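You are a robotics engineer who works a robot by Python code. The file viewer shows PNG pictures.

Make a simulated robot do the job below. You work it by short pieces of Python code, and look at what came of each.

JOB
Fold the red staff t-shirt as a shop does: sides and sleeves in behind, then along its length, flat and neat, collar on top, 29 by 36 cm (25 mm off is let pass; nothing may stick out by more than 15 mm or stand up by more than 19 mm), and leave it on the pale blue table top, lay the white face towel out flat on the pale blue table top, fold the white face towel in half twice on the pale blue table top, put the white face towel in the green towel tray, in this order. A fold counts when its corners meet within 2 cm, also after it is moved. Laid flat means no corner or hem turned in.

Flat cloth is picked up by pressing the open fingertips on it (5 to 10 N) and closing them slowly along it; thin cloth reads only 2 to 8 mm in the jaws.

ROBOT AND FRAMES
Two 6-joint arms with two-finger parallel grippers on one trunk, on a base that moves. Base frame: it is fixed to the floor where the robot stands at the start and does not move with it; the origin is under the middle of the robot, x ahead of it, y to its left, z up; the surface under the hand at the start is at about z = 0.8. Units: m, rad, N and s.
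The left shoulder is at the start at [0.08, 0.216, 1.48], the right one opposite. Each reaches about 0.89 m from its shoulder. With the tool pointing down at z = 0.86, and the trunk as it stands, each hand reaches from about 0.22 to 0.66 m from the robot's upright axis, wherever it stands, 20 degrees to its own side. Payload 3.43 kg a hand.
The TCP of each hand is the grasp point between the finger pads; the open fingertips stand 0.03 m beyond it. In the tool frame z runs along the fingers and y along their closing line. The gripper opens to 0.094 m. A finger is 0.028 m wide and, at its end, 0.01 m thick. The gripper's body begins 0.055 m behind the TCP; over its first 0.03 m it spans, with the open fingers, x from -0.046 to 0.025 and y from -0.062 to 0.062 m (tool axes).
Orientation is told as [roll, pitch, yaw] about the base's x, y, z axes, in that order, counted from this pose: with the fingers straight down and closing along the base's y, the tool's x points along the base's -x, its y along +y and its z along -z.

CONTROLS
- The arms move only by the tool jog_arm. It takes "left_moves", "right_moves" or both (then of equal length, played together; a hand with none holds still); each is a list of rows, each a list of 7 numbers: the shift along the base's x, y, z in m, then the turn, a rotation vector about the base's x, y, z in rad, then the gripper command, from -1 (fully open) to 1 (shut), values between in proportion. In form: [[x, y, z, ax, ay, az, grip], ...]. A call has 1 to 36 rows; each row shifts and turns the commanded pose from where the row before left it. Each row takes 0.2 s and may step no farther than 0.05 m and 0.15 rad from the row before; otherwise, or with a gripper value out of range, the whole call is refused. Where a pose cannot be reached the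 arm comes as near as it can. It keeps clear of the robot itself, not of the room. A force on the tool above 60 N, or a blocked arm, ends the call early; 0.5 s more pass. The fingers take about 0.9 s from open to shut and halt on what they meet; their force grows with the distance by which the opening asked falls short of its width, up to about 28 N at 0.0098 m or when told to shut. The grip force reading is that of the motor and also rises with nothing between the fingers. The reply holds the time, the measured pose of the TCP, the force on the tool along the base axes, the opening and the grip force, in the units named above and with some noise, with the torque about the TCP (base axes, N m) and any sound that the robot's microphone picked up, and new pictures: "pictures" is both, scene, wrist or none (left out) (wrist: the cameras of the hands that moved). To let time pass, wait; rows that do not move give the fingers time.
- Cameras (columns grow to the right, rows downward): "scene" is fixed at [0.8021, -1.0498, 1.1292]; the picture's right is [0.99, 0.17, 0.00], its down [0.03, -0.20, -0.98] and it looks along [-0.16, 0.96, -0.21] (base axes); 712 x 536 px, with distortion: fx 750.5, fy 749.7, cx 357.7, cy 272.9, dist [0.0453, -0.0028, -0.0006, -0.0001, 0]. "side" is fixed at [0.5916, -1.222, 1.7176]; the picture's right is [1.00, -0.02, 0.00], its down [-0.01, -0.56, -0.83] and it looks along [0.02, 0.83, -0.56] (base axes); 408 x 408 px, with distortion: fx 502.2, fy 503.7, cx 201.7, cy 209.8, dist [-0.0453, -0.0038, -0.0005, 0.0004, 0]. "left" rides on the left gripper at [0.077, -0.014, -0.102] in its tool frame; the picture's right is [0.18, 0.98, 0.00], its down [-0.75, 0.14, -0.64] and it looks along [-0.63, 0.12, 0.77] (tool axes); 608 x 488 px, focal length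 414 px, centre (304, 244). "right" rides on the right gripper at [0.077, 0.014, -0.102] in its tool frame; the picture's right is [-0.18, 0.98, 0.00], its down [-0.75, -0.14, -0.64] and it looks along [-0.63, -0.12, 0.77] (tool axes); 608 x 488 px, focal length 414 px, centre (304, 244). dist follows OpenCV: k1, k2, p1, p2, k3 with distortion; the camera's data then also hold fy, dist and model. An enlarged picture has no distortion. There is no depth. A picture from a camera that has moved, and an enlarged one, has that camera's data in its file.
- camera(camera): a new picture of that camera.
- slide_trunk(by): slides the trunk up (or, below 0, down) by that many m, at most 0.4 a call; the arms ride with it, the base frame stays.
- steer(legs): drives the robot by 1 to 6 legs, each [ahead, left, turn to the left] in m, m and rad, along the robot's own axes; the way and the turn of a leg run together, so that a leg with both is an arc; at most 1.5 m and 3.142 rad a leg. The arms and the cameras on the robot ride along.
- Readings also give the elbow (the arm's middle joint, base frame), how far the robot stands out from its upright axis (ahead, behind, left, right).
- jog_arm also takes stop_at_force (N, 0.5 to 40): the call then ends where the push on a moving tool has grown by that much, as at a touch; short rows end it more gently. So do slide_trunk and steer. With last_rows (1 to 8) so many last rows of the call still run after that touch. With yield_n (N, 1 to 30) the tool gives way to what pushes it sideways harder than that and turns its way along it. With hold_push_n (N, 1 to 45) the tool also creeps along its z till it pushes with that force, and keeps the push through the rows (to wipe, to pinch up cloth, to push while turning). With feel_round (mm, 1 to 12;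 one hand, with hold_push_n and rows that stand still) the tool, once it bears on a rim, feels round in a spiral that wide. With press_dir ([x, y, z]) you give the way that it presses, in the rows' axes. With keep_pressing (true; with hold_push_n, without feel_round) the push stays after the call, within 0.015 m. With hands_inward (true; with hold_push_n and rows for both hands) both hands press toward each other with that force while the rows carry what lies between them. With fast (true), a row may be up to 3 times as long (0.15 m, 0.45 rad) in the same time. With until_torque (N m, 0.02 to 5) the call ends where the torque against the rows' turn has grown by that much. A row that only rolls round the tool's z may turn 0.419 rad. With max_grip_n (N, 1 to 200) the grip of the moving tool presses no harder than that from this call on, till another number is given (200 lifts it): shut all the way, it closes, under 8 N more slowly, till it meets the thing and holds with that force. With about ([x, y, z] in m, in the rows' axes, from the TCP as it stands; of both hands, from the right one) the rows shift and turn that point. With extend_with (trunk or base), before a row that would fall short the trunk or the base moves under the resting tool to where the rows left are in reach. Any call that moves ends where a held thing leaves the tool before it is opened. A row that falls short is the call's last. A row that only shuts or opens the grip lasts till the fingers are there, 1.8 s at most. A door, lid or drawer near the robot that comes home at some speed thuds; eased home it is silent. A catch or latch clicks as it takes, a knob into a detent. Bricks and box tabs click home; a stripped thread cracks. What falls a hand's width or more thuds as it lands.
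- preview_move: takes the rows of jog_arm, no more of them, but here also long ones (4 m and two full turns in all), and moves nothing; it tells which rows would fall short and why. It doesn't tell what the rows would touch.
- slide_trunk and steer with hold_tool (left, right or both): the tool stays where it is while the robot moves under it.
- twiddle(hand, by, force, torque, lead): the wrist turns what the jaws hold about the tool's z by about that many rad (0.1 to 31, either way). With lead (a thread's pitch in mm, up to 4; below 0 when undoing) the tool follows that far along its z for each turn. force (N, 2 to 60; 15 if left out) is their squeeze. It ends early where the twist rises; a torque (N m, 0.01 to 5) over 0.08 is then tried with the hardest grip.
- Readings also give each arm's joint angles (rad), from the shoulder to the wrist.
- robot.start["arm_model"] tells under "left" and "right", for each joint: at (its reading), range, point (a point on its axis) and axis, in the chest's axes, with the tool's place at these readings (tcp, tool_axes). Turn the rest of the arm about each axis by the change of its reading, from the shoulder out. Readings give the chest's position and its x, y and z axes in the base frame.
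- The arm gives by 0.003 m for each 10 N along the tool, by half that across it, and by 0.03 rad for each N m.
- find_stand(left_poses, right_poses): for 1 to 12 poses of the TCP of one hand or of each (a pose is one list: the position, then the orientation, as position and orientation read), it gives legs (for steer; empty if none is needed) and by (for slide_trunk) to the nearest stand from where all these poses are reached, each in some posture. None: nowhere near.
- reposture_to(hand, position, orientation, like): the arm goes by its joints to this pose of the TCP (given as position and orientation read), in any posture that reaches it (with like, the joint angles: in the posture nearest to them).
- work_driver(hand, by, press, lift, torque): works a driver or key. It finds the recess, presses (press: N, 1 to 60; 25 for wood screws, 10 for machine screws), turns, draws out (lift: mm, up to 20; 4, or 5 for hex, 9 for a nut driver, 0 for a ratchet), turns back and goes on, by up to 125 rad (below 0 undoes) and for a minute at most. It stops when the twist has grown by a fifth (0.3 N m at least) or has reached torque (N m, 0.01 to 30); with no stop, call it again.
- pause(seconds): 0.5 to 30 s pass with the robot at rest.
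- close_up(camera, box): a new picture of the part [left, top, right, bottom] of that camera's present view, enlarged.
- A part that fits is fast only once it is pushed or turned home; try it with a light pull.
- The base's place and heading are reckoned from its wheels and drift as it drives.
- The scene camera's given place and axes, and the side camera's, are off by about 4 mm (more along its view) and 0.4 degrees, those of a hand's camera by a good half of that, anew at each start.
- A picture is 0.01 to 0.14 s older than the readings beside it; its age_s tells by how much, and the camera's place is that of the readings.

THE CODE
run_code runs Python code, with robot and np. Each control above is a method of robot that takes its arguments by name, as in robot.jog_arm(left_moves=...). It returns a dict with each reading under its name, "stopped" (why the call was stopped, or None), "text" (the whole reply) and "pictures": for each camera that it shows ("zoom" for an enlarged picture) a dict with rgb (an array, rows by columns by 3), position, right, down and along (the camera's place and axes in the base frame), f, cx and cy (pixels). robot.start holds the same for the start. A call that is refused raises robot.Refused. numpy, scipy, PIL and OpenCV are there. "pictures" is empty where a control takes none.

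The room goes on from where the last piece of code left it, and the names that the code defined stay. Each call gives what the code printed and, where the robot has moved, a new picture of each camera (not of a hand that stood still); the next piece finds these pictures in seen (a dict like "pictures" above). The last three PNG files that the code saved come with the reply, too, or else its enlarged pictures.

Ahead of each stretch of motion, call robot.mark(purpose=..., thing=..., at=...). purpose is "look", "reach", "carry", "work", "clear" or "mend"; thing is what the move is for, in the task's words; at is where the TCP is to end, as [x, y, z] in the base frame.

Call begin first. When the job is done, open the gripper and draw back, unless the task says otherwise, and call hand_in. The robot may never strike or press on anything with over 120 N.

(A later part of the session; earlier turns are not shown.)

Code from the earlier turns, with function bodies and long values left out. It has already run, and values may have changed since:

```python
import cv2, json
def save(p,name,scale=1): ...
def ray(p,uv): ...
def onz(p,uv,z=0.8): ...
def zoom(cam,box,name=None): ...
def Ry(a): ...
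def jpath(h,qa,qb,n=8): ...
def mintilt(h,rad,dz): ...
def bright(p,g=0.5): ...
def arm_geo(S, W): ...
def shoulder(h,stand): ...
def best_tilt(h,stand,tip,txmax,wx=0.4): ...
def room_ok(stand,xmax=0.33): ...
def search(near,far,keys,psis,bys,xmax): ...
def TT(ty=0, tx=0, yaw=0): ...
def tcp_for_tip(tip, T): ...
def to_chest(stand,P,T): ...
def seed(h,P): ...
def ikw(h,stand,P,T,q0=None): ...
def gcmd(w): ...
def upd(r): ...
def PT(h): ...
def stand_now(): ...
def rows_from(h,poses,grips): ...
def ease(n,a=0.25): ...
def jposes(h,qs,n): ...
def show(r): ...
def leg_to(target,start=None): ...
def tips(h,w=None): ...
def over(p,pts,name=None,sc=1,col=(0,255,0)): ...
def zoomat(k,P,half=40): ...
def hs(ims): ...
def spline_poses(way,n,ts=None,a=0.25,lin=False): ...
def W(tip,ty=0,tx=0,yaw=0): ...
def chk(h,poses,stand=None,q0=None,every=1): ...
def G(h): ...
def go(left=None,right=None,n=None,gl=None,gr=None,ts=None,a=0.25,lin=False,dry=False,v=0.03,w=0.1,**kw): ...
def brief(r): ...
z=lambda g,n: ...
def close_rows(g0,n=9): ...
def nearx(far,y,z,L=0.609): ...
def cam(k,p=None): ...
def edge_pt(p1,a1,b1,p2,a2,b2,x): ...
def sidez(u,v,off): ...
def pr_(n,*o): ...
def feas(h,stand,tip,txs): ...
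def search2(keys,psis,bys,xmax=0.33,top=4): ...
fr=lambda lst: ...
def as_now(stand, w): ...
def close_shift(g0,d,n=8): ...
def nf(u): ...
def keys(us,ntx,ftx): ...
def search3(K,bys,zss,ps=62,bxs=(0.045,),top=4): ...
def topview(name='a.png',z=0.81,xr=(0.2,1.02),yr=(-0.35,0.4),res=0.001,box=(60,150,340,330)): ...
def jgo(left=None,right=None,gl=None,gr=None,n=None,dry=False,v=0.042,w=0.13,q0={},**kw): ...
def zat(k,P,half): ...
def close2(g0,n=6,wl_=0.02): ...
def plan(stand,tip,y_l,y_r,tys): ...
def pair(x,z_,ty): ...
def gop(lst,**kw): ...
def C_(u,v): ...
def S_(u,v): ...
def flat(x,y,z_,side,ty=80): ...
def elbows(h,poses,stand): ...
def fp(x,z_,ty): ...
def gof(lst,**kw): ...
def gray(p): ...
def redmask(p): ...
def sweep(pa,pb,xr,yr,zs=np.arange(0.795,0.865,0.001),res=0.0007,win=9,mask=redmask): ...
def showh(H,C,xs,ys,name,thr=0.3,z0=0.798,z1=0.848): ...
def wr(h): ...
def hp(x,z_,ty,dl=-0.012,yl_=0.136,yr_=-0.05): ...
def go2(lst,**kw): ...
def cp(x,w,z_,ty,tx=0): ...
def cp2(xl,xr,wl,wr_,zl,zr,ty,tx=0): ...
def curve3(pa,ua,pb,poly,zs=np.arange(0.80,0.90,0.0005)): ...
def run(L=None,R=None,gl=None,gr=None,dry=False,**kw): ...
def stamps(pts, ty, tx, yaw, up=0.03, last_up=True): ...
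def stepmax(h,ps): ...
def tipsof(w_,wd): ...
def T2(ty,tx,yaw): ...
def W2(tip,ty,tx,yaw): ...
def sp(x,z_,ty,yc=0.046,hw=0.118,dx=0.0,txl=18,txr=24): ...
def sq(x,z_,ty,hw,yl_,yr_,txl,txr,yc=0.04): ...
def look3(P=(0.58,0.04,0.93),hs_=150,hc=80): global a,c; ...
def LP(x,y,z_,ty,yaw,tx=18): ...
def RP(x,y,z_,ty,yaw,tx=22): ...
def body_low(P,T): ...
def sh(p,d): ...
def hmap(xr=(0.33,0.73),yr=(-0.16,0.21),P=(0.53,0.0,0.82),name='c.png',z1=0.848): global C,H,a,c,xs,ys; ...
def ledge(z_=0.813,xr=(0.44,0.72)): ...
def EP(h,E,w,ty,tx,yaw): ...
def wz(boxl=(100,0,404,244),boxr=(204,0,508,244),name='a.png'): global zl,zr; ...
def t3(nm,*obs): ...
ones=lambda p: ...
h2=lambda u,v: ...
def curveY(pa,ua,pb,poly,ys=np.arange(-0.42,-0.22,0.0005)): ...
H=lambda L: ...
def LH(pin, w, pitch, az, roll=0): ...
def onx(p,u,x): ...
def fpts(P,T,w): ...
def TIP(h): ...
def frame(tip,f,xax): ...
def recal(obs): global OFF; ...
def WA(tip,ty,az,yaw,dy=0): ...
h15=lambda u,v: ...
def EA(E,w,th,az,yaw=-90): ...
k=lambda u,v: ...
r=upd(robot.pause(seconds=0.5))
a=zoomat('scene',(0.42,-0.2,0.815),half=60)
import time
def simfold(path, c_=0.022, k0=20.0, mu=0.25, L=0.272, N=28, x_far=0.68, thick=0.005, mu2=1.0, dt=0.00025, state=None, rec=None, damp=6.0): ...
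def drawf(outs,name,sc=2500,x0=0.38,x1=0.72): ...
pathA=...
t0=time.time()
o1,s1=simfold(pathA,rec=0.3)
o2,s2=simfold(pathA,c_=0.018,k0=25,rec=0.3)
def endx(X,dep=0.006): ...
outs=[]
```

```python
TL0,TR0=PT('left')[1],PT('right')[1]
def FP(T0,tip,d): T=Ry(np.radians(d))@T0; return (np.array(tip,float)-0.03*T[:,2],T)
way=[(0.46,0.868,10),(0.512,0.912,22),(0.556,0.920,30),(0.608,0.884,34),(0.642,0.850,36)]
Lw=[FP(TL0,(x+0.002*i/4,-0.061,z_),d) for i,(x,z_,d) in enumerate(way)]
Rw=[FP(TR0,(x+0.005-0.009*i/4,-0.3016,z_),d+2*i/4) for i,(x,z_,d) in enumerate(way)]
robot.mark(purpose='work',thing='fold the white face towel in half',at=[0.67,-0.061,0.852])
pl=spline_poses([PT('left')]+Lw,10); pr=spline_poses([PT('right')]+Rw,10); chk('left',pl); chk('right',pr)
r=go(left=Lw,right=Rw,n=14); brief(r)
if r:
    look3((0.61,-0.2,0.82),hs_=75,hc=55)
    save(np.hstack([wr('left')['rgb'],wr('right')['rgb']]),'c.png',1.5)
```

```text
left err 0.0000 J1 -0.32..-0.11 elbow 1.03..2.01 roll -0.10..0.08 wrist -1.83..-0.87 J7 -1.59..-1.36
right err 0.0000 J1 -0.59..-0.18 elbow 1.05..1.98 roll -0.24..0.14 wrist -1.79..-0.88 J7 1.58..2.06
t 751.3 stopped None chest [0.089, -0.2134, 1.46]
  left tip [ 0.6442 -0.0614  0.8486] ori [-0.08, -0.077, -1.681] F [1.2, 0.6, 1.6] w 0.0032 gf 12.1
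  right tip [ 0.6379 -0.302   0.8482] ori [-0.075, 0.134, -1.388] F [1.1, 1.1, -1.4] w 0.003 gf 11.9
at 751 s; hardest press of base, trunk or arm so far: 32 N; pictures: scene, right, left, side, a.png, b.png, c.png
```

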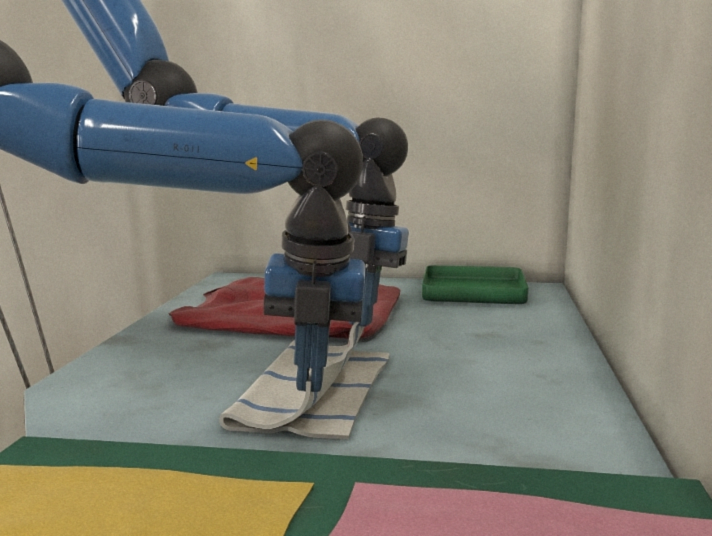

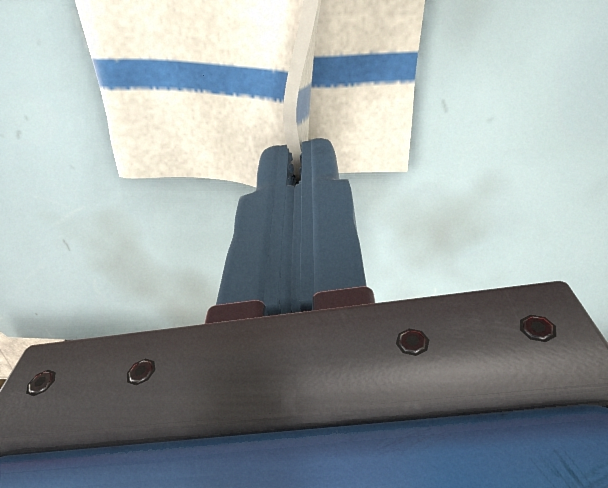

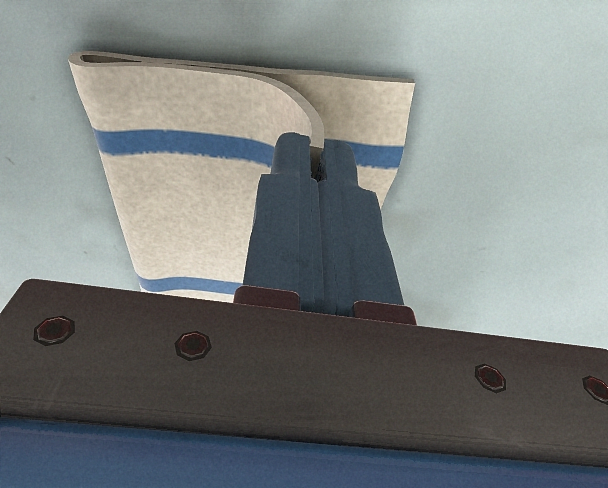

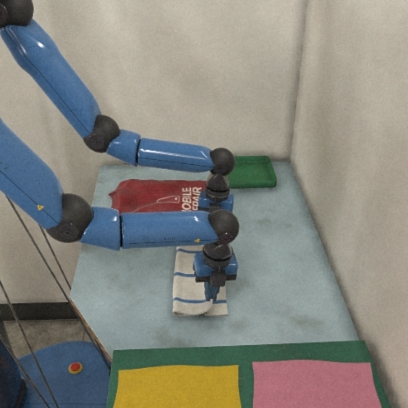

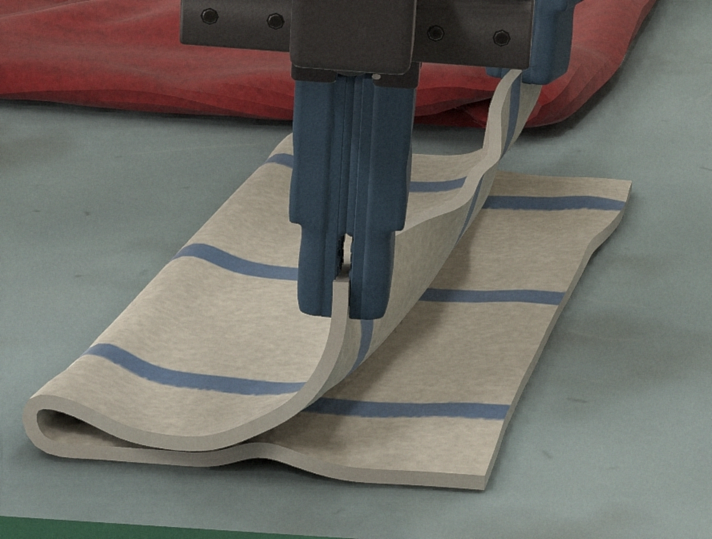

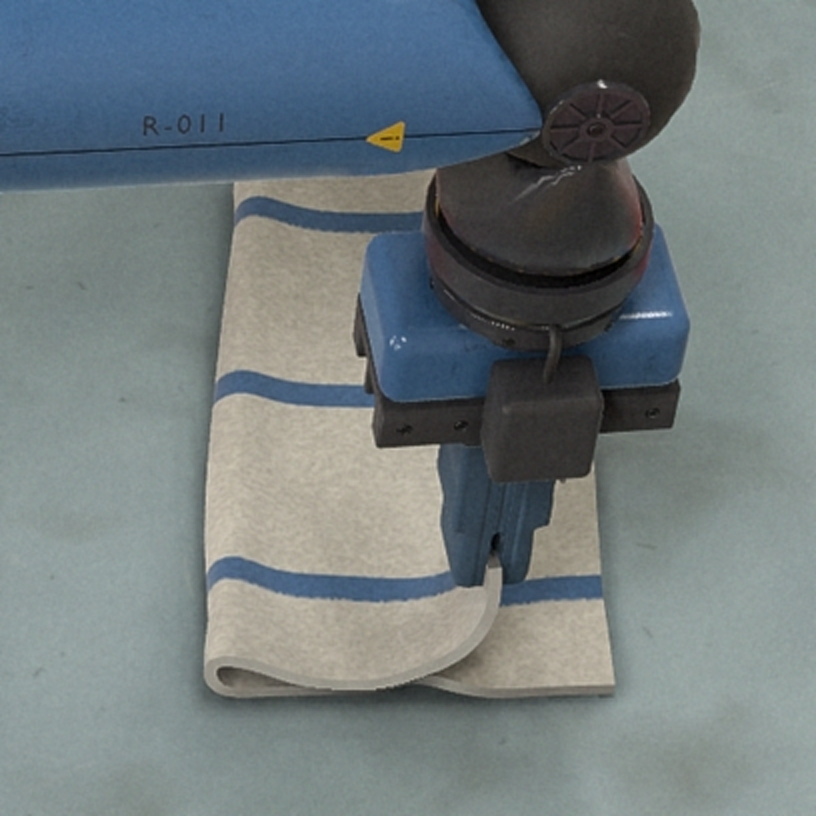

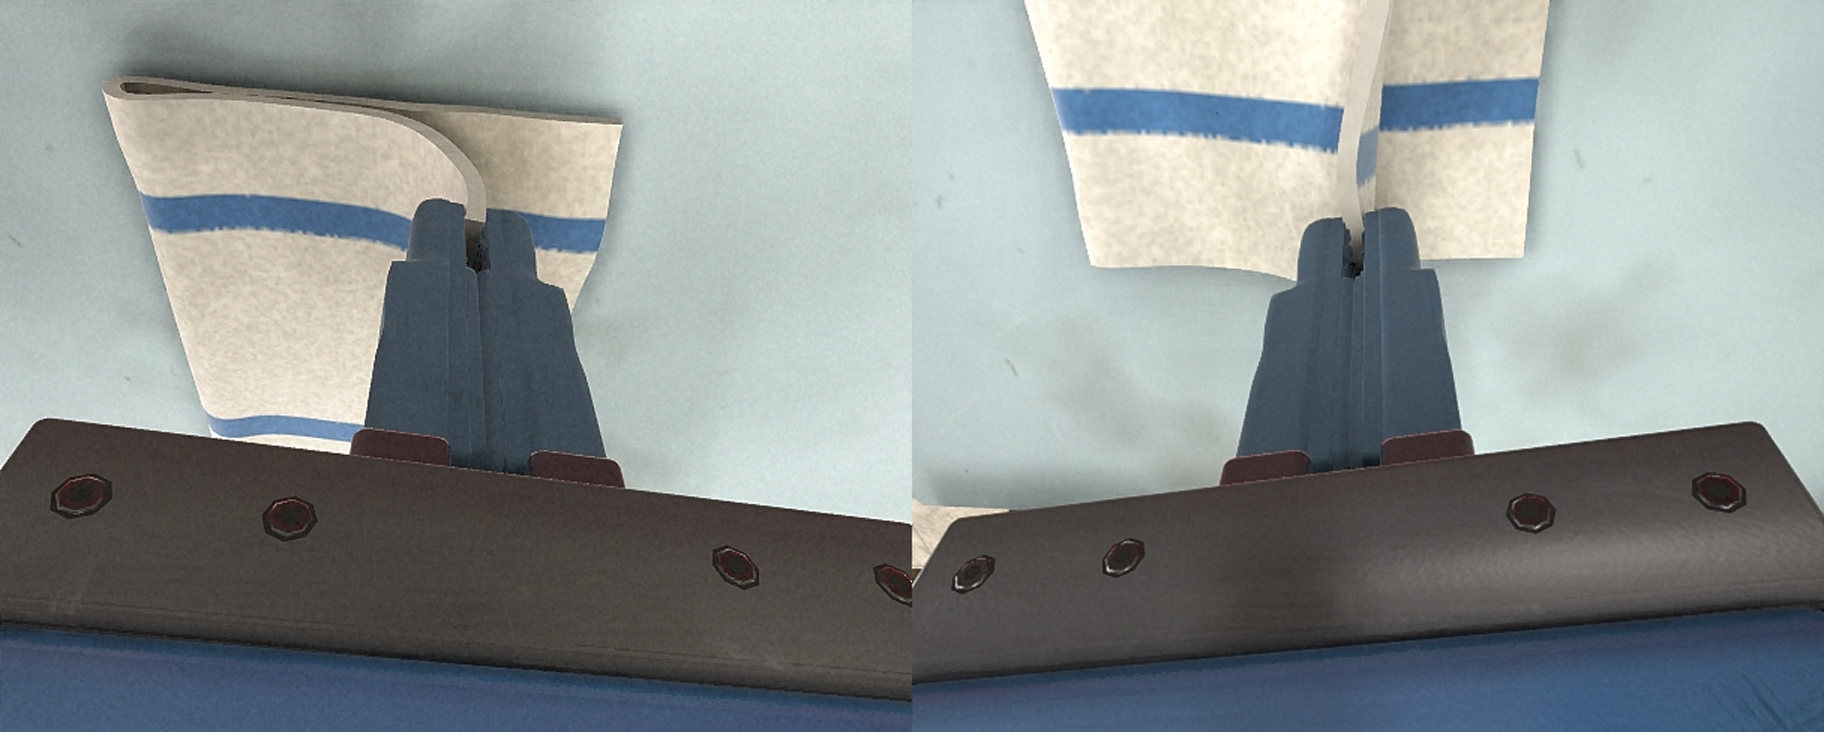

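```python
def ony(p,u,y): d=ray(p,u); return p['position']+d*(y-p['position'][1])/d[1]
def alen(P): P=np.array(P); return np.linalg.norm(np.diff(P,axis=0),axis=1).sum()
top=[ony(a,u,-0.319) for u in [(180,443),(230,438),(280,418),(315,385),(336,345),(341,300),(342,279)]]
bot=[ony(a,u,-0.319) for u in [(180,459),(250,452),(290,461),(350,477),(484,484)]]
print(np.round(top,4),alen(top),np.round(bot,4),alen(bot))
wl=wr('left'); wrr=wr('right')
top=[ony(wl,h15(*u),-0.0445) for u in [(300,98),(370,108),(415,125),(450,152),(472,185),(477,210),(476,221)]]
bot=[ony(wl,h15(*u),-0.0445) for u in [(300,92),(450,108),(622,122)]]
print(np.round(top,4),alen(top),np.round(bot,4),alen(bot))
print('B',onz(wl,h15(622,125),0.805).round(4),'A',onz(wrr,h15(1524-912,256),0.805).round(4))
```

```text
[[ 0.5848 -0.319   0.8089]
 [ 0.5997 -0.319   0.8115]
 [ 0.6147 -0.319   0.8187]
 [ 0.6251 -0.319   0.8294]
 [ 0.6314 -0.319   0.8419]
 [ 0.6331 -0.319   0.8555]
 [ 0.6334 -0.319   0.8617]] 0.08066822569705588 [[ 0.5847 -0.319   0.8039]
 [ 0.6056 -0.319   0.8076]
 [ 0.6174 -0.319   0.8057]
 [ 0.6349 -0.319   0.8021]
 [ 0.6739 -0.319   0.8028]] 0.09009701963312128
[[ 0.5951 -0.0445  0.8034]
 [ 0.6152 -0.0445  0.8051]
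 [ 0.6289 -0.0445  0.8131]
 [ 0.6398 -0.0445  0.827 ]
 [ 0.6465 -0.0445  0.843 ]
 [ 0.6484 -0.0445  0.8541]
 [ 0.6486 -0.0445  0.8587]] 0.08697814846355502 [[ 0.5939 -0.0445  0.7991]
 [ 0.6369 -0.0445  0.7991]
 [ 0.6861 -0.0445  0.796 ]] 0.09234308821786474
B [ 0.6845 -0.0418  0.805 ] A [ 0.6825 -0.3167  0.805 ]
at 751 s; hardest press of base, trunk or arm so far: 32 N; pictures: none, as the robot has not moved
```

```python
p_=[(0,0.408,0.8025,90),(0.3,0.410,0.811,31),(0.9,0.455,0.868,20),(1.4,0.507,0.912,8),(1.8,0.551,0.92,0),(2.3,0.603,0.884,-3),(2.8,0.636,0.849,-5),(3.3,0.636,0.849,-5)]
outs=[]
for c_,k0,mu in [(0.017,25,0.25)]:
    o,s0=simfold(p_,c_=c_,k0=k0,mu=mu,N=36,dt=1.6e-4); X=o[-1]
    def endx(X,dep=0.006):
        top=np.arange(1,14); i=top[np.argmin(X[top,1])]; return X[i,0]+np.linalg.norm(np.diff(X[:i+1],axis=0),axis=1).sum()+dep
    print('now far',X[-1,0].round(4),'diff',(endx(X)-X[-1,0]).round(4),'nose',X[:,0].min().round(4),'loop',X[12:,1].max().round(4))
    d0=endx(X)-X[-1,0]
    for dx,dz in [(0.009,0.0),(0.008,0.008),(0.006,0.016)]:
        p2=[(0,0.636,0.849,-5),(0.5,0.636+dx,0.849+dz,-5),(0.9,0.636+dx+0.012+dz*0.5,0.838,-6),(1.3,0.636+0.009+0.02,0.821,-7),(1.6,0.636+0.009+0.02,0.821,-7)]
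        o,s1=simfold(p2,c_=c_,k0=k0,mu=mu,N=36,dt=1.6e-4,state=s0,rec=0.25); Y=o[-1]
        print(dx,dz,'far',Y[-1,0].round(4),'gain',(endx(Y)-Y[-1,0]-d0).round(4)); outs.append(o)
drawf(outs,'a.png',sc=1800)
```

```text
now far 0.6805 diff -0.0178 nose 0.5383 loop 0.8185
0.009 0.0 far 0.6805 gain 0.0128
0.008 0.008 far 0.6805 gain 0.0139
0.006 0.016 far 0.6805 gain 0.0156
at 751 s; hardest press of base, trunk or arm so far: 32 N; pictures: a.png
```

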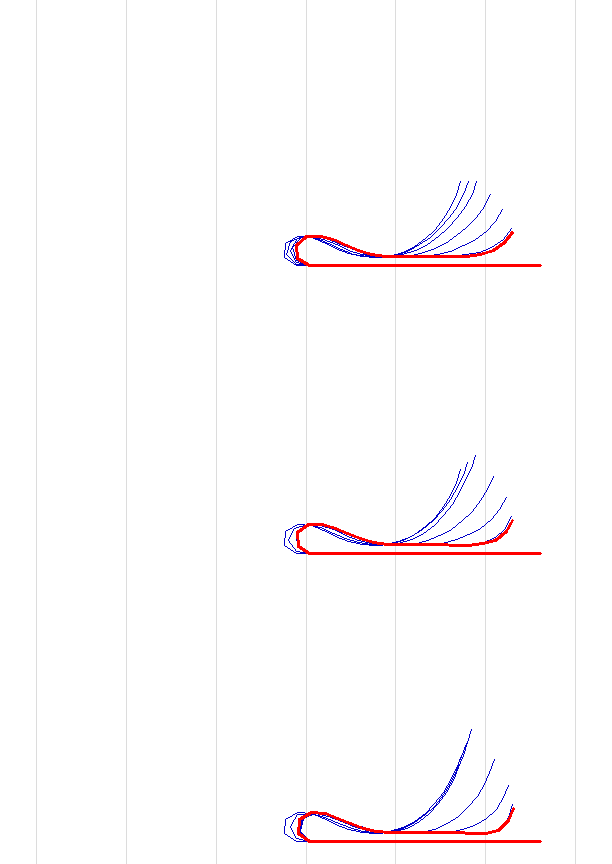

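```python
TL1,TR1=PT('left')[1],PT('right')[1]
Ls=[FP(TL1,(x,-0.0612,z_),d) for x,z_,d in [(0.650,0.850,0),(0.657,0.844,0),(0.665,0.833,0),(0.670,0.824,0),(0.672,0.820,0)]]
Rs=[FP(TR1,(x,-0.3016,z_),d) for x,z_,d in [(0.645,0.851,0),(0.652,0.845,1),(0.658,0.834,2),(0.662,0.825,3),(0.663,0.821,3)]]
chk('left',Ls); chk('right',Rs)
r=run(Ls,Rs); brief(r)
if r:
    look3((0.61,-0.2,0.82),hs_=75,hc=55)
    save(np.hstack([wr('left')['rgb'],wr('right')['rgb']]),'c.png',1.5)
```

```text
left err 0.0000 J1 -0.11..-0.11 elbow 0.66..1.01 roll 0.08..0.08 wrist -1.55..-1.35 J7 -1.61..-1.59
right err 0.0001 J1 -0.18..-0.17 elbow 0.57..1.01 roll 0.13..0.15 wrist -1.55..-1.35 J7 1.53..1.57
t 752.7 stopped None chest [0.0888, -0.2135, 1.46]
  left tip [ 0.6714 -0.0613  0.8189] ori [-0.087, -0.08, -1.679] F [1.3, -0.3, 1.6] w 0.0032 gf 12.2
  right tip [ 0.6626 -0.3015  0.8182] ori [-0.129, 0.152, -1.395] F [1.5, 1.2, 0.6] w 0.003 gf 11.7
at 753 s; hardest press of base, trunk or arm so far: 32 N; pictures: scene, right, left, side, a.png, b.png, c.png
```

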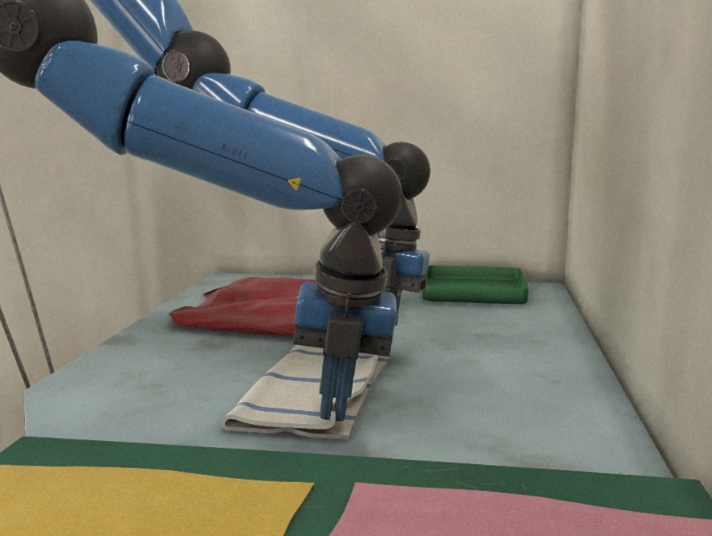

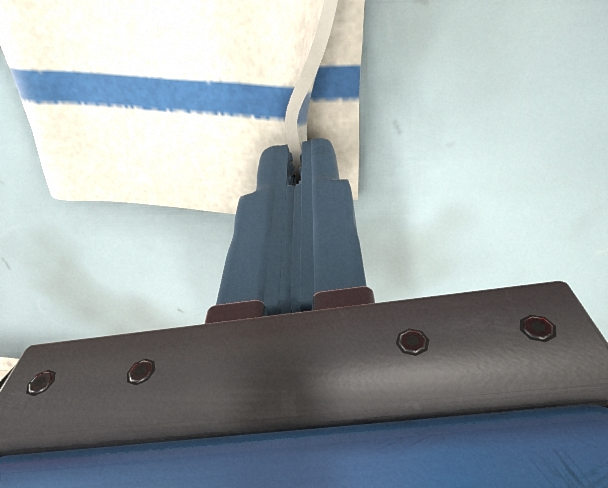

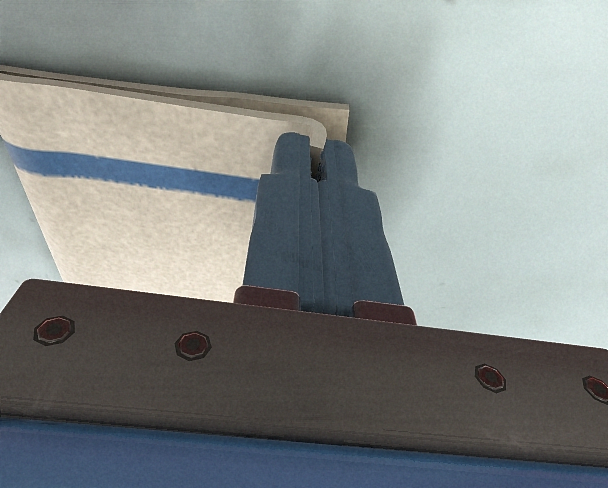

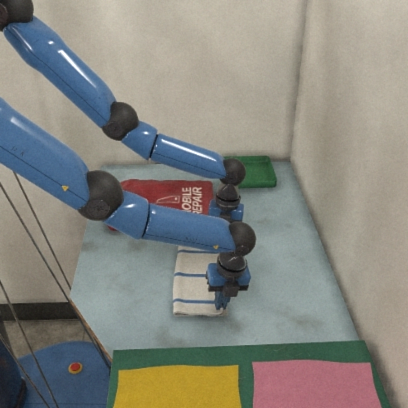

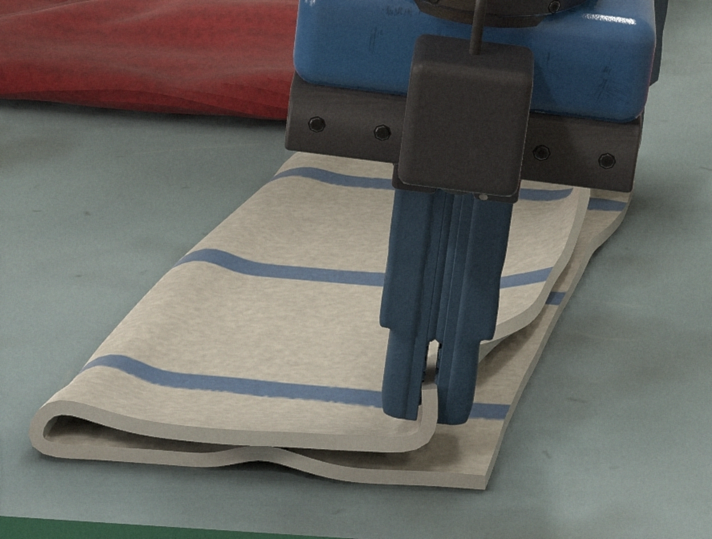

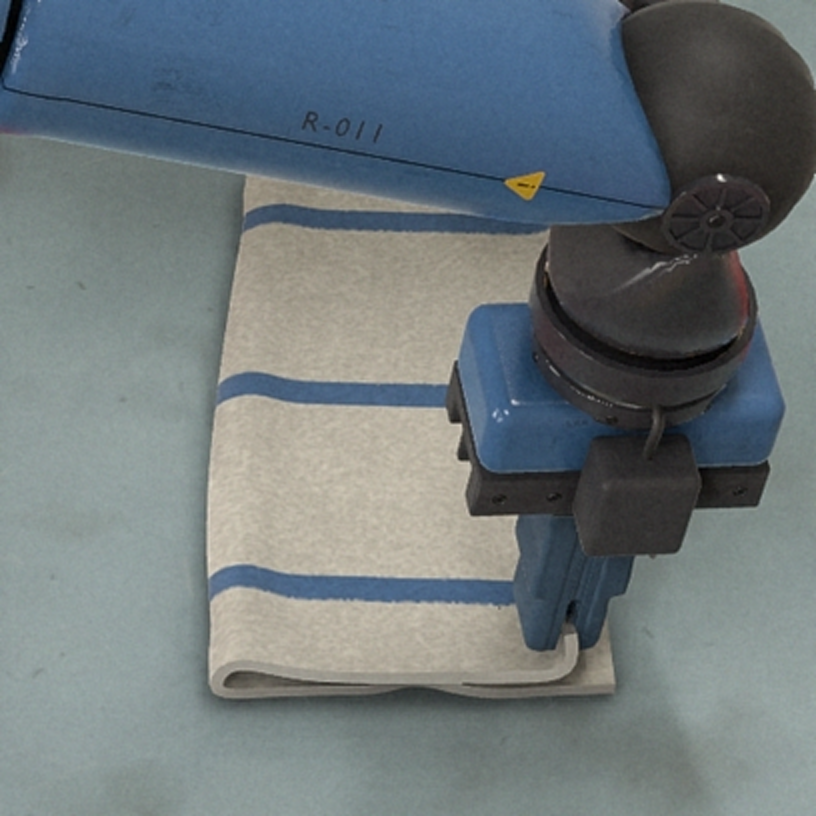

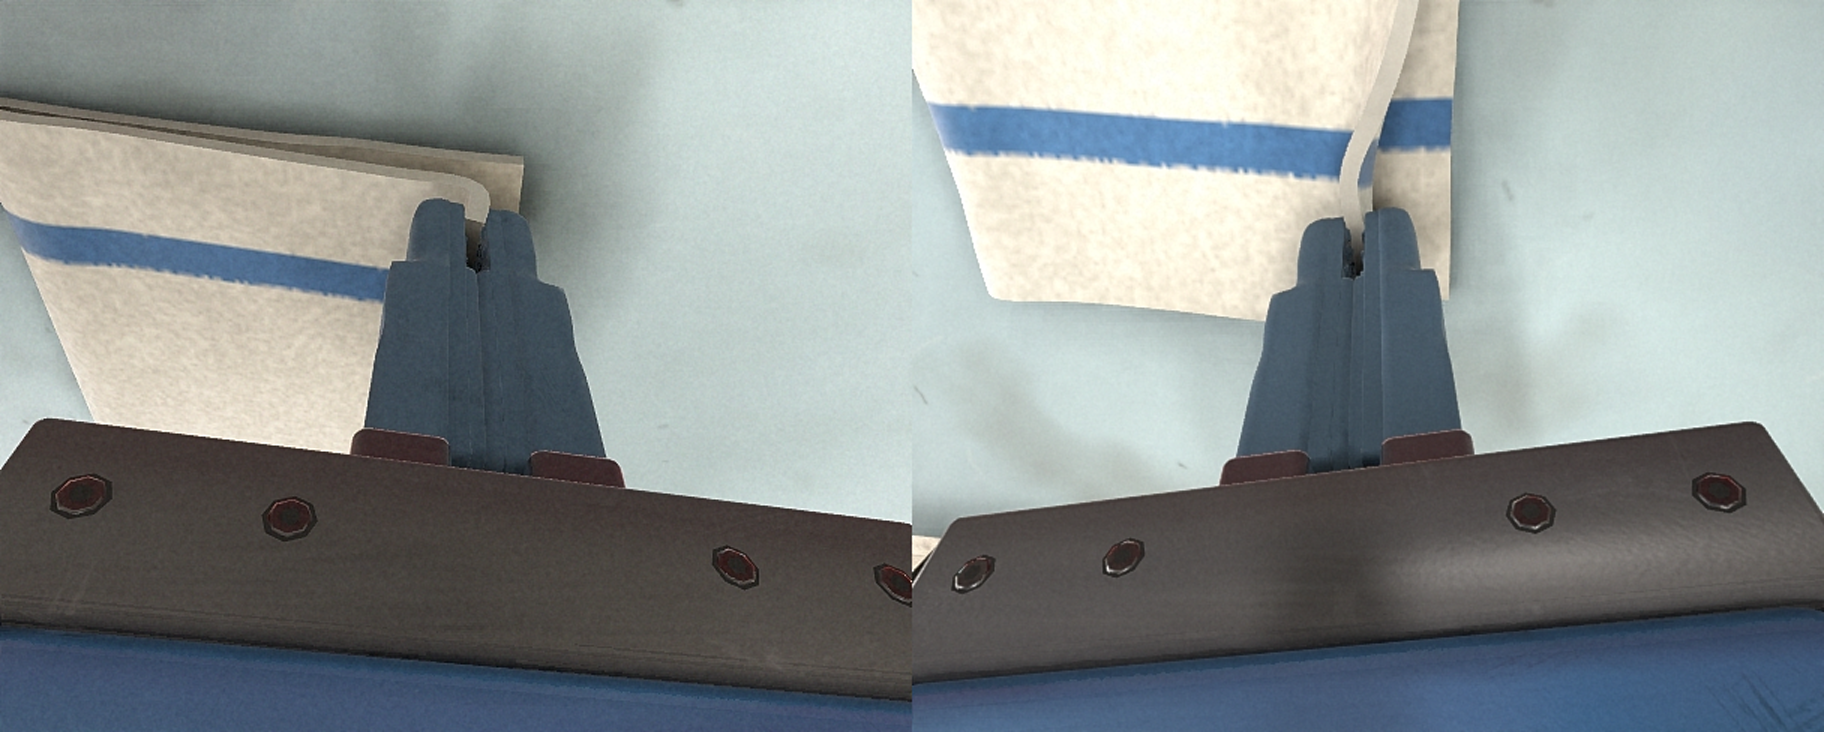

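```python
robot.mark(purpose='clear',thing='white face towel',at=[0.62,-0.02,0.89])
L0,R0_=PT('left'),PT('right')
Ls=[L0,L0,sh(L0,(0.003,0,0.001)),sh(L0,(0.007,0,0.008)),sh(L0,(0.006,0,0.026))]
Rs=[R0_,R0_,sh(R0_,(0.004,0,0.002)),sh(R0_,(0.009,0,0.010)),sh(R0_,(0.008,0,0.030))]
N=15
Lw=[W2((0.655,-0.035,0.872),0,-5,-45),EA((0.62,0.005,0.862),0.055,8,-90,90)]
Rw=[W2((0.615,-0.25,0.875),0,3,-42),W2((0.556,-0.185,0.855),2,0,0)]
Ls+=spline_poses([Ls[-1]]+Lw,N,a=0.15); Rs+=spline_poses([Rs[-1]]+Rw,N,a=0.15)
chk('left',Ls); chk('right',Rs); print(Lw[-1][1].round(2))
gl=[gcmd(0.02)]*5+list(np.linspace(gcmd(0.02),gcmd(0.055),N)); gr=[gcmd(0.02)]*5+[gcmd(0.02)]*5+[gcmd(0.013)]*(N-5)
for h,ps,g in (('left',Ls,gl),('right',Rs,gr)):
    A2=np.array(rows_from(h,ps,g)); print(np.linalg.norm(A2[:,3:6],axis=1).max())
r=run(Ls,Rs,gl,gr); brief(r)
if r:
    look3((0.61,-0.2,0.82),hs_=75,hc=55)
    save(np.hstack([wr('left')['rgb'],wr('right')['rgb']]),'c.png',1.5)
```

```text
left err 0.0001 J1 -0.11..0.00 elbow 0.62..1.33 roll 0.08..0.14 wrist -1.61..-1.34 J7 -1.61..-0.01
right err 0.0000 J1 -0.56..-0.16 elbow 0.52..1.35 roll -0.02..0.16 wrist -1.61..-1.33 J7 0.57..1.54
[[-1.    0.    0.  ]
 [-0.    0.99 -0.14]
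 [-0.   -0.14 -0.99]]
0.1389149276685183
0.1134936011855354
t 757.5 stopped None chest [0.0891, -0.2134, 1.46]
  left tip [ 0.621  -0.0213  0.8655] ori [-0.14, 0.002, -0.002] F [1.8, -1.1, 0.1] w 0.0551 gf 0.1
  right tip [ 0.5559 -0.1842  0.8549] ori [0.0, -0.038, -0.004] F [2.6, -0.6, -0.9] w 0.013 gf 0.0
at 758 s; hardest press of base, trunk or arm so far: 32 N; pictures: scene, right, left, side, a.png, b.png, c.png
```

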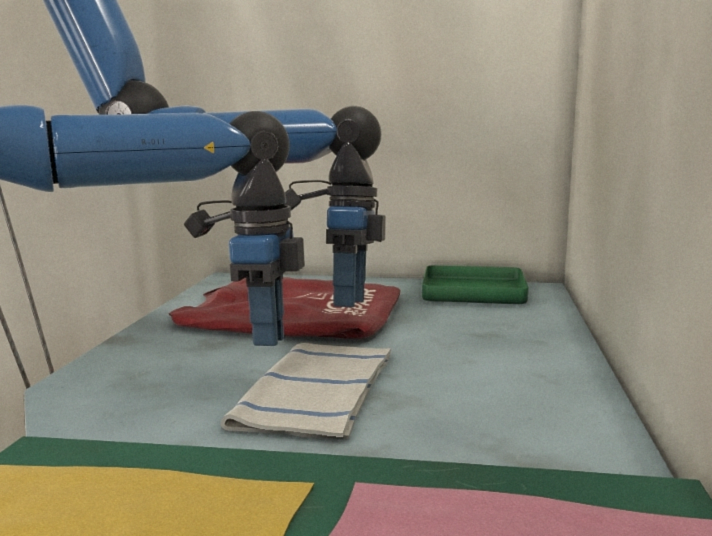

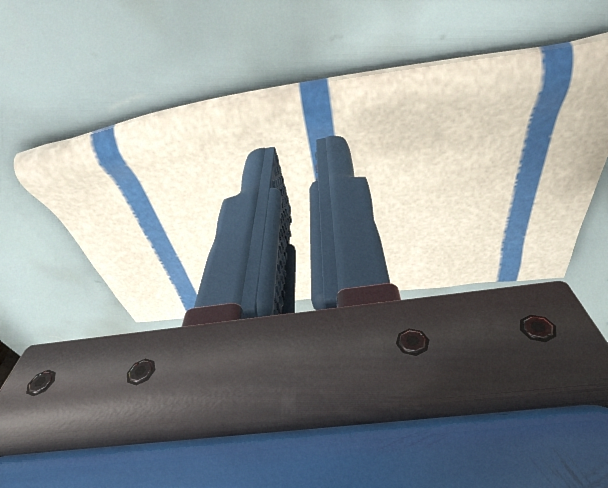

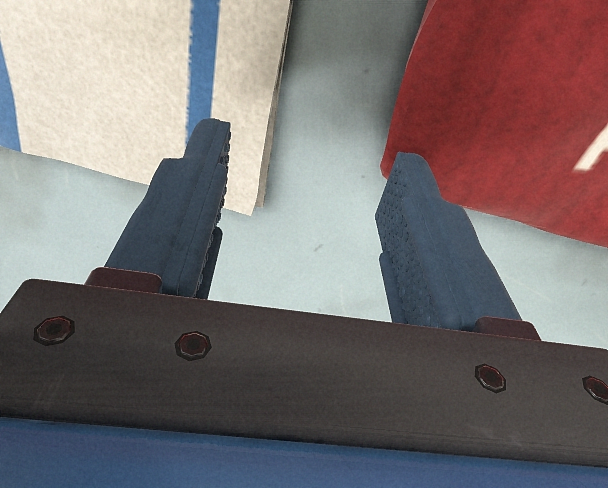

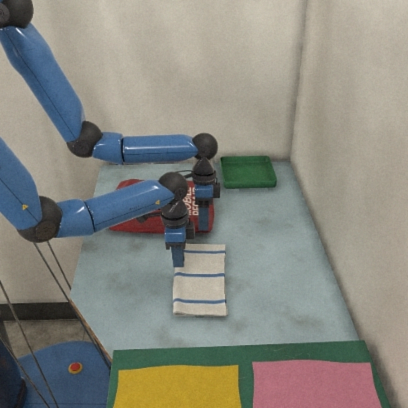

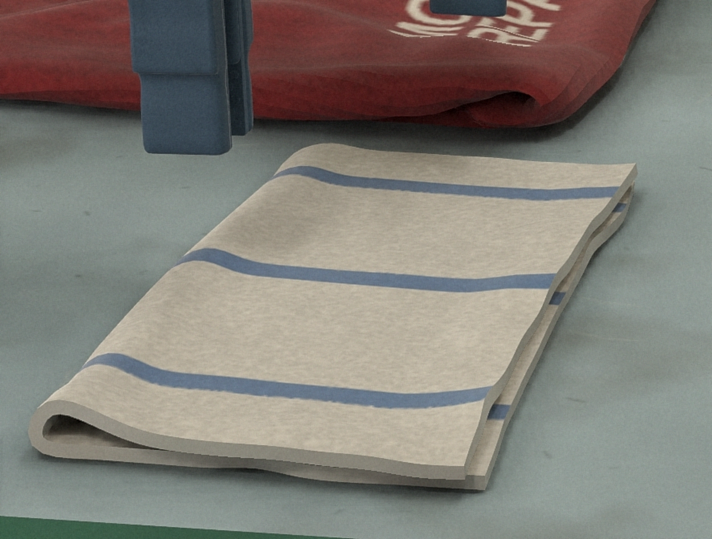

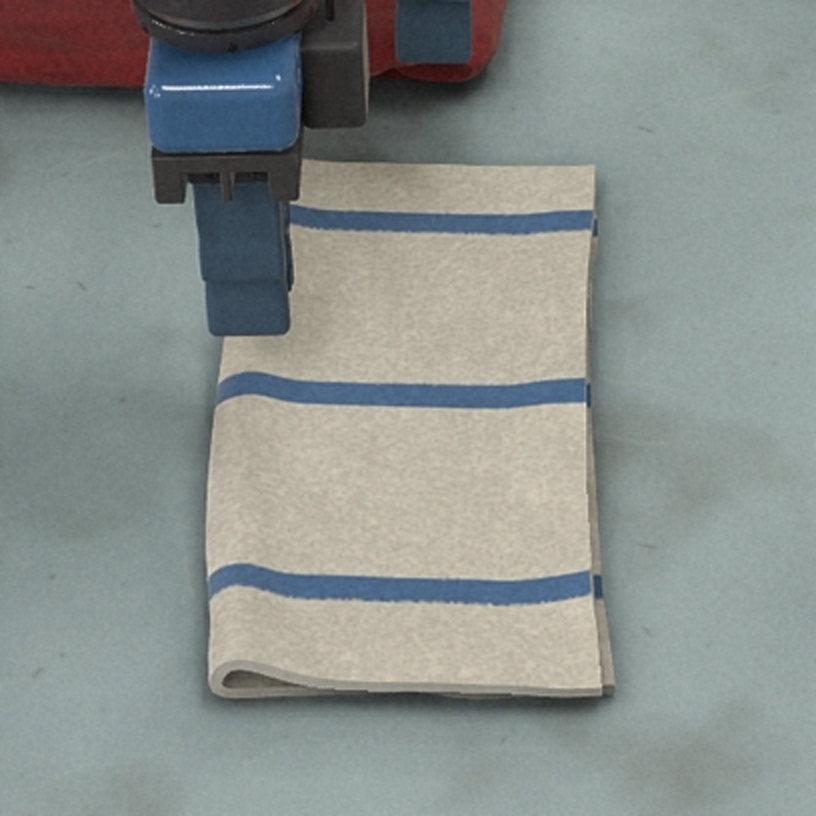

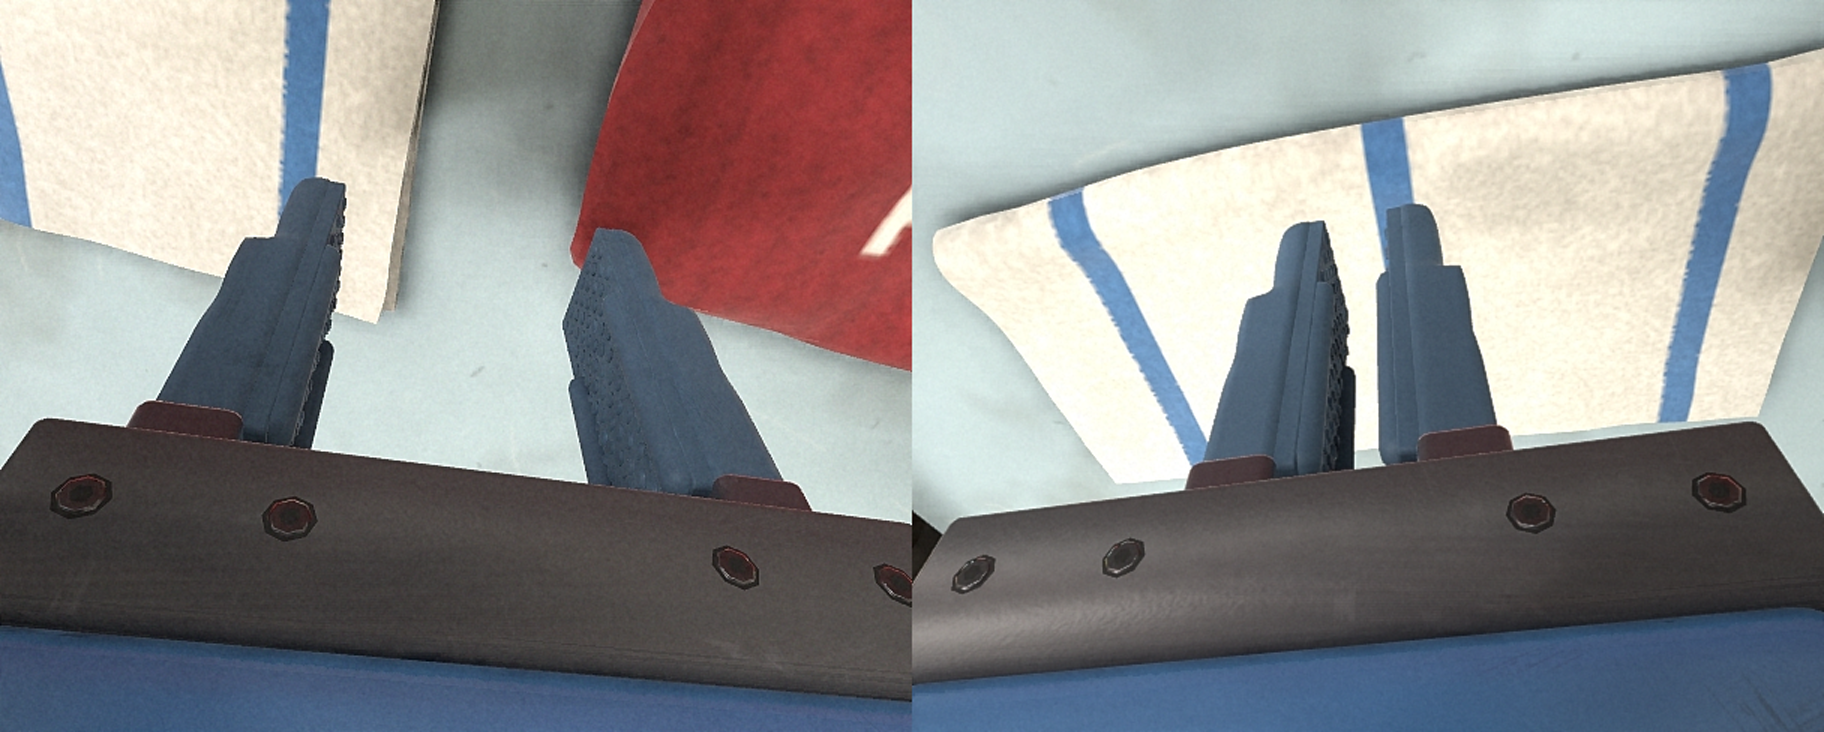

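```python
wl=wr('left'); wrr=wr('right')
print([onz(wrr,h15(u-912,v),0.809).round(4) for u,v in [(940,232),(1068,190),(1382,119),(1745,66)]])
print('left hem',[onz(wl,h15(u,v),z_).round(4) for u,v,z_ in [(394,312,0.8025),(412,170,0.8025),(438,10,0.8025),(378,323,0.8115),(408,170,0.8105),(431,10,0.811)]])
robot.mark(purpose='work',thing='fold the white face towel in half',at=[0.562,-0.185,0.838])
Rs=[W2((0.561,-0.185,z_),1,0,0) for z_ in (0.838,0.822,0.811,0.8065,0.8065)]
r=run(None,Rs); brief(r)
Rs=[W2((0.561,y,z_),1,0,0) for y,z_ in ((-0.185,0.822),(-0.20,0.842),(-0.225,0.848))]
r=run(None,Rs); brief(r)
look3((0.61,-0.2,0.82),hs_=75,hc=55)
```

```text
[array([ 0.5478, -0.3208,  0.809 ]), array([ 0.5423, -0.2738,  0.809 ]), array([ 0.5393, -0.1767,  0.809 ]), array([ 0.5439, -0.0793,  0.809 ])]
left hem [array([ 0.6851, -0.0438,  0.8025]), array([ 0.6278, -0.0447,  0.8025]), array([ 0.5805, -0.0439,  0.8025]), array([ 0.6853, -0.048 ,  0.8115]), array([ 0.6247, -0.0449,  0.8105]), array([ 0.5794, -0.0446,  0.811 ])]
t 758.7 stopped None chest [0.0886, -0.2135, 1.4601]
  left tip [ 0.6205 -0.0215  0.8661] ori [-0.14, 0.0, -0.003] F [1.2, -1.0, 0.3] w 0.0551 gf 0.2
  right tip [ 0.5614 -0.185   0.8069] ori [-0.003, -0.021, -0.003] F [0.8, 0.3, 4.4] w 0.013 gf 0.0
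t 759.8 stopped None chest [0.0895, -0.213, 1.46]
  left tip [ 0.6209 -0.0212  0.8657] ori [-0.14, 0.002, -0.003] F [0.1, -1.3, 1.1] w 0.0551 gf 0.0
  right tip [ 0.5604 -0.2254  0.8472] ori [0.004, -0.01, 0.005] F [1.0, 0.1, -2.0] w 0.013 gf 0.0
at 760 s; hardest press of base, trunk or arm so far: 32 N; pictures: scene, right, side, a.png, b.png
```

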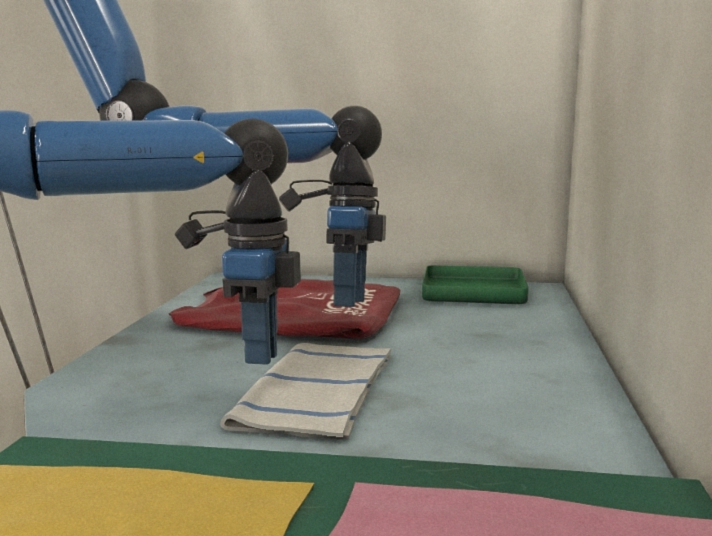

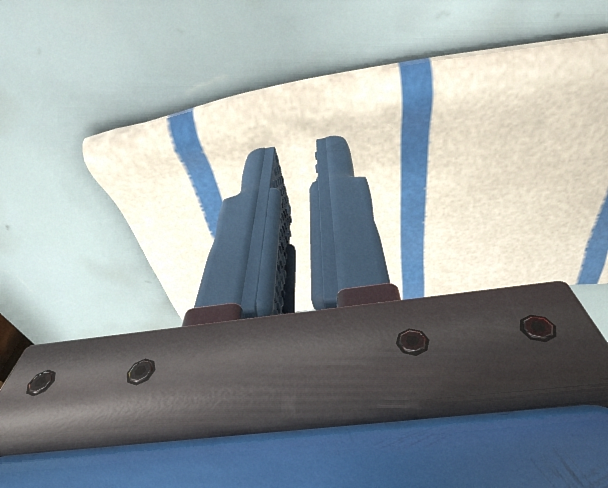

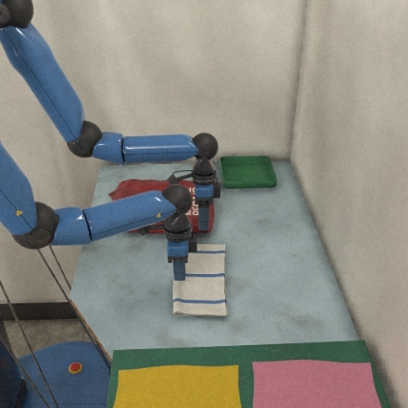

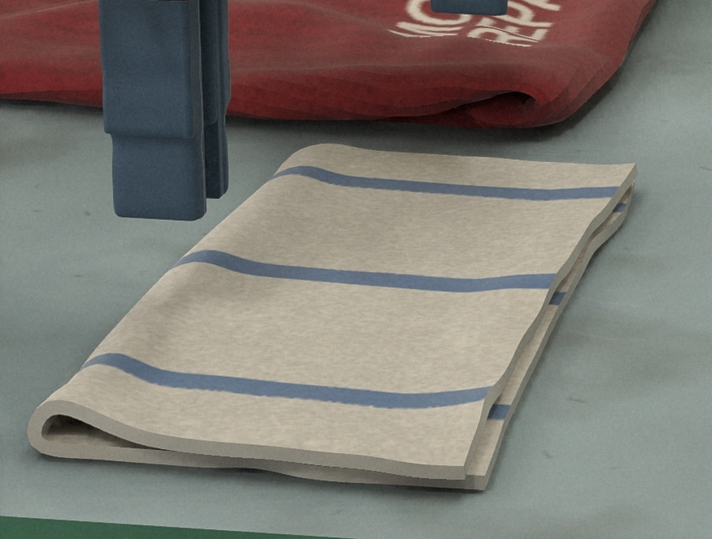

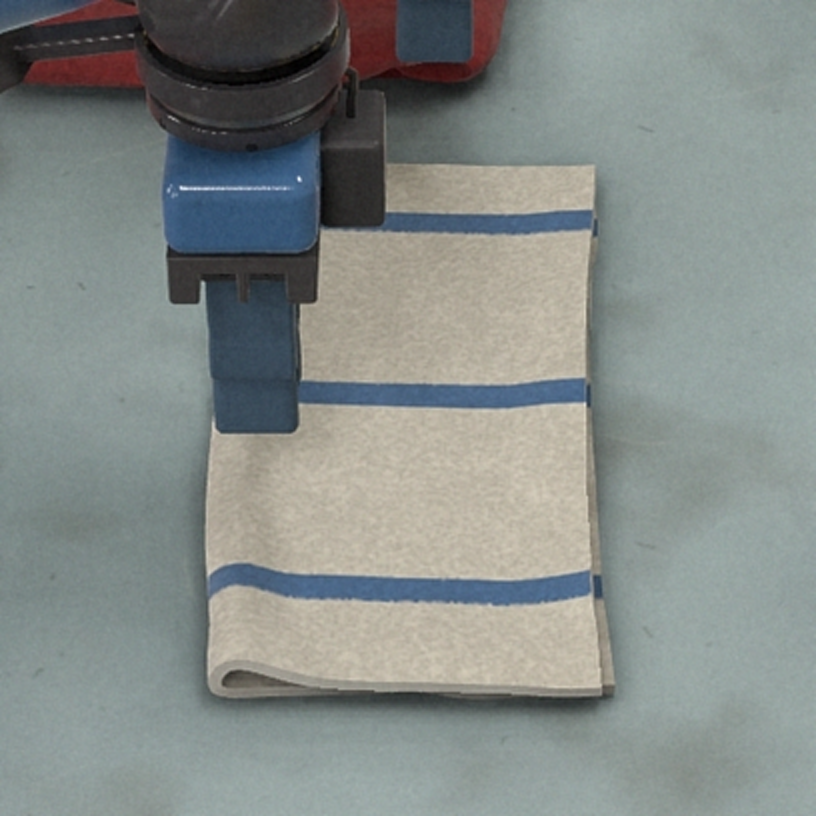

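```python
w1=0.07
robot.mark(purpose='reach',thing='white face towel',at=[0.622,-0.066,0.836])
Lw=[EA((0.621,-0.030,0.835),w1,8.5,-90,90),EA((0.622,-0.0365,0.8012),w1,8.5,-90,90)]
Rw=[W2((0.595,-0.212,0.842),3,28,0),W2((0.61,-0.205,0.8178),3,42,0)]
print(body_low(*Rw[-1]),min(q[2] for q in [Rw[-1][0]+Rw[-1][1]@np.array([sx*0.0135,sy*0.0165,0.03]) for sx in(-1,1) for sy in (-1,1)]))
r=go(left=Lw,right=Rw,gl=gcmd(w1),n=9,ts=[0,0.6,1]); brief(r)
if r:
    look3((0.61,-0.15,0.82),hs_=75,hc=55)
    zl=zoom('left',(150,20,470,277)); save(zl,'c.png',1.5)
```

```text
[ 0.584 -0.308  0.838] 0.8060679404197701
t 762.1 stopped None chest [0.0886, -0.2135, 1.46]
  left tip [ 0.6216 -0.0717  0.807 ] ori [-0.147, 0.0, 0.003] F [1.7, -1.1, 2.7] w 0.0702 gf 0.1
  right tip [ 0.6101 -0.2058  0.8177] ori [0.735, -0.059, -0.005] F [0.6, 1.8, 0.8] w 0.0127 gf 0.1
at 762 s; hardest press of base, trunk or arm so far: 32 N; pictures: scene, right, left, side, a.png, b.png, c.png
```

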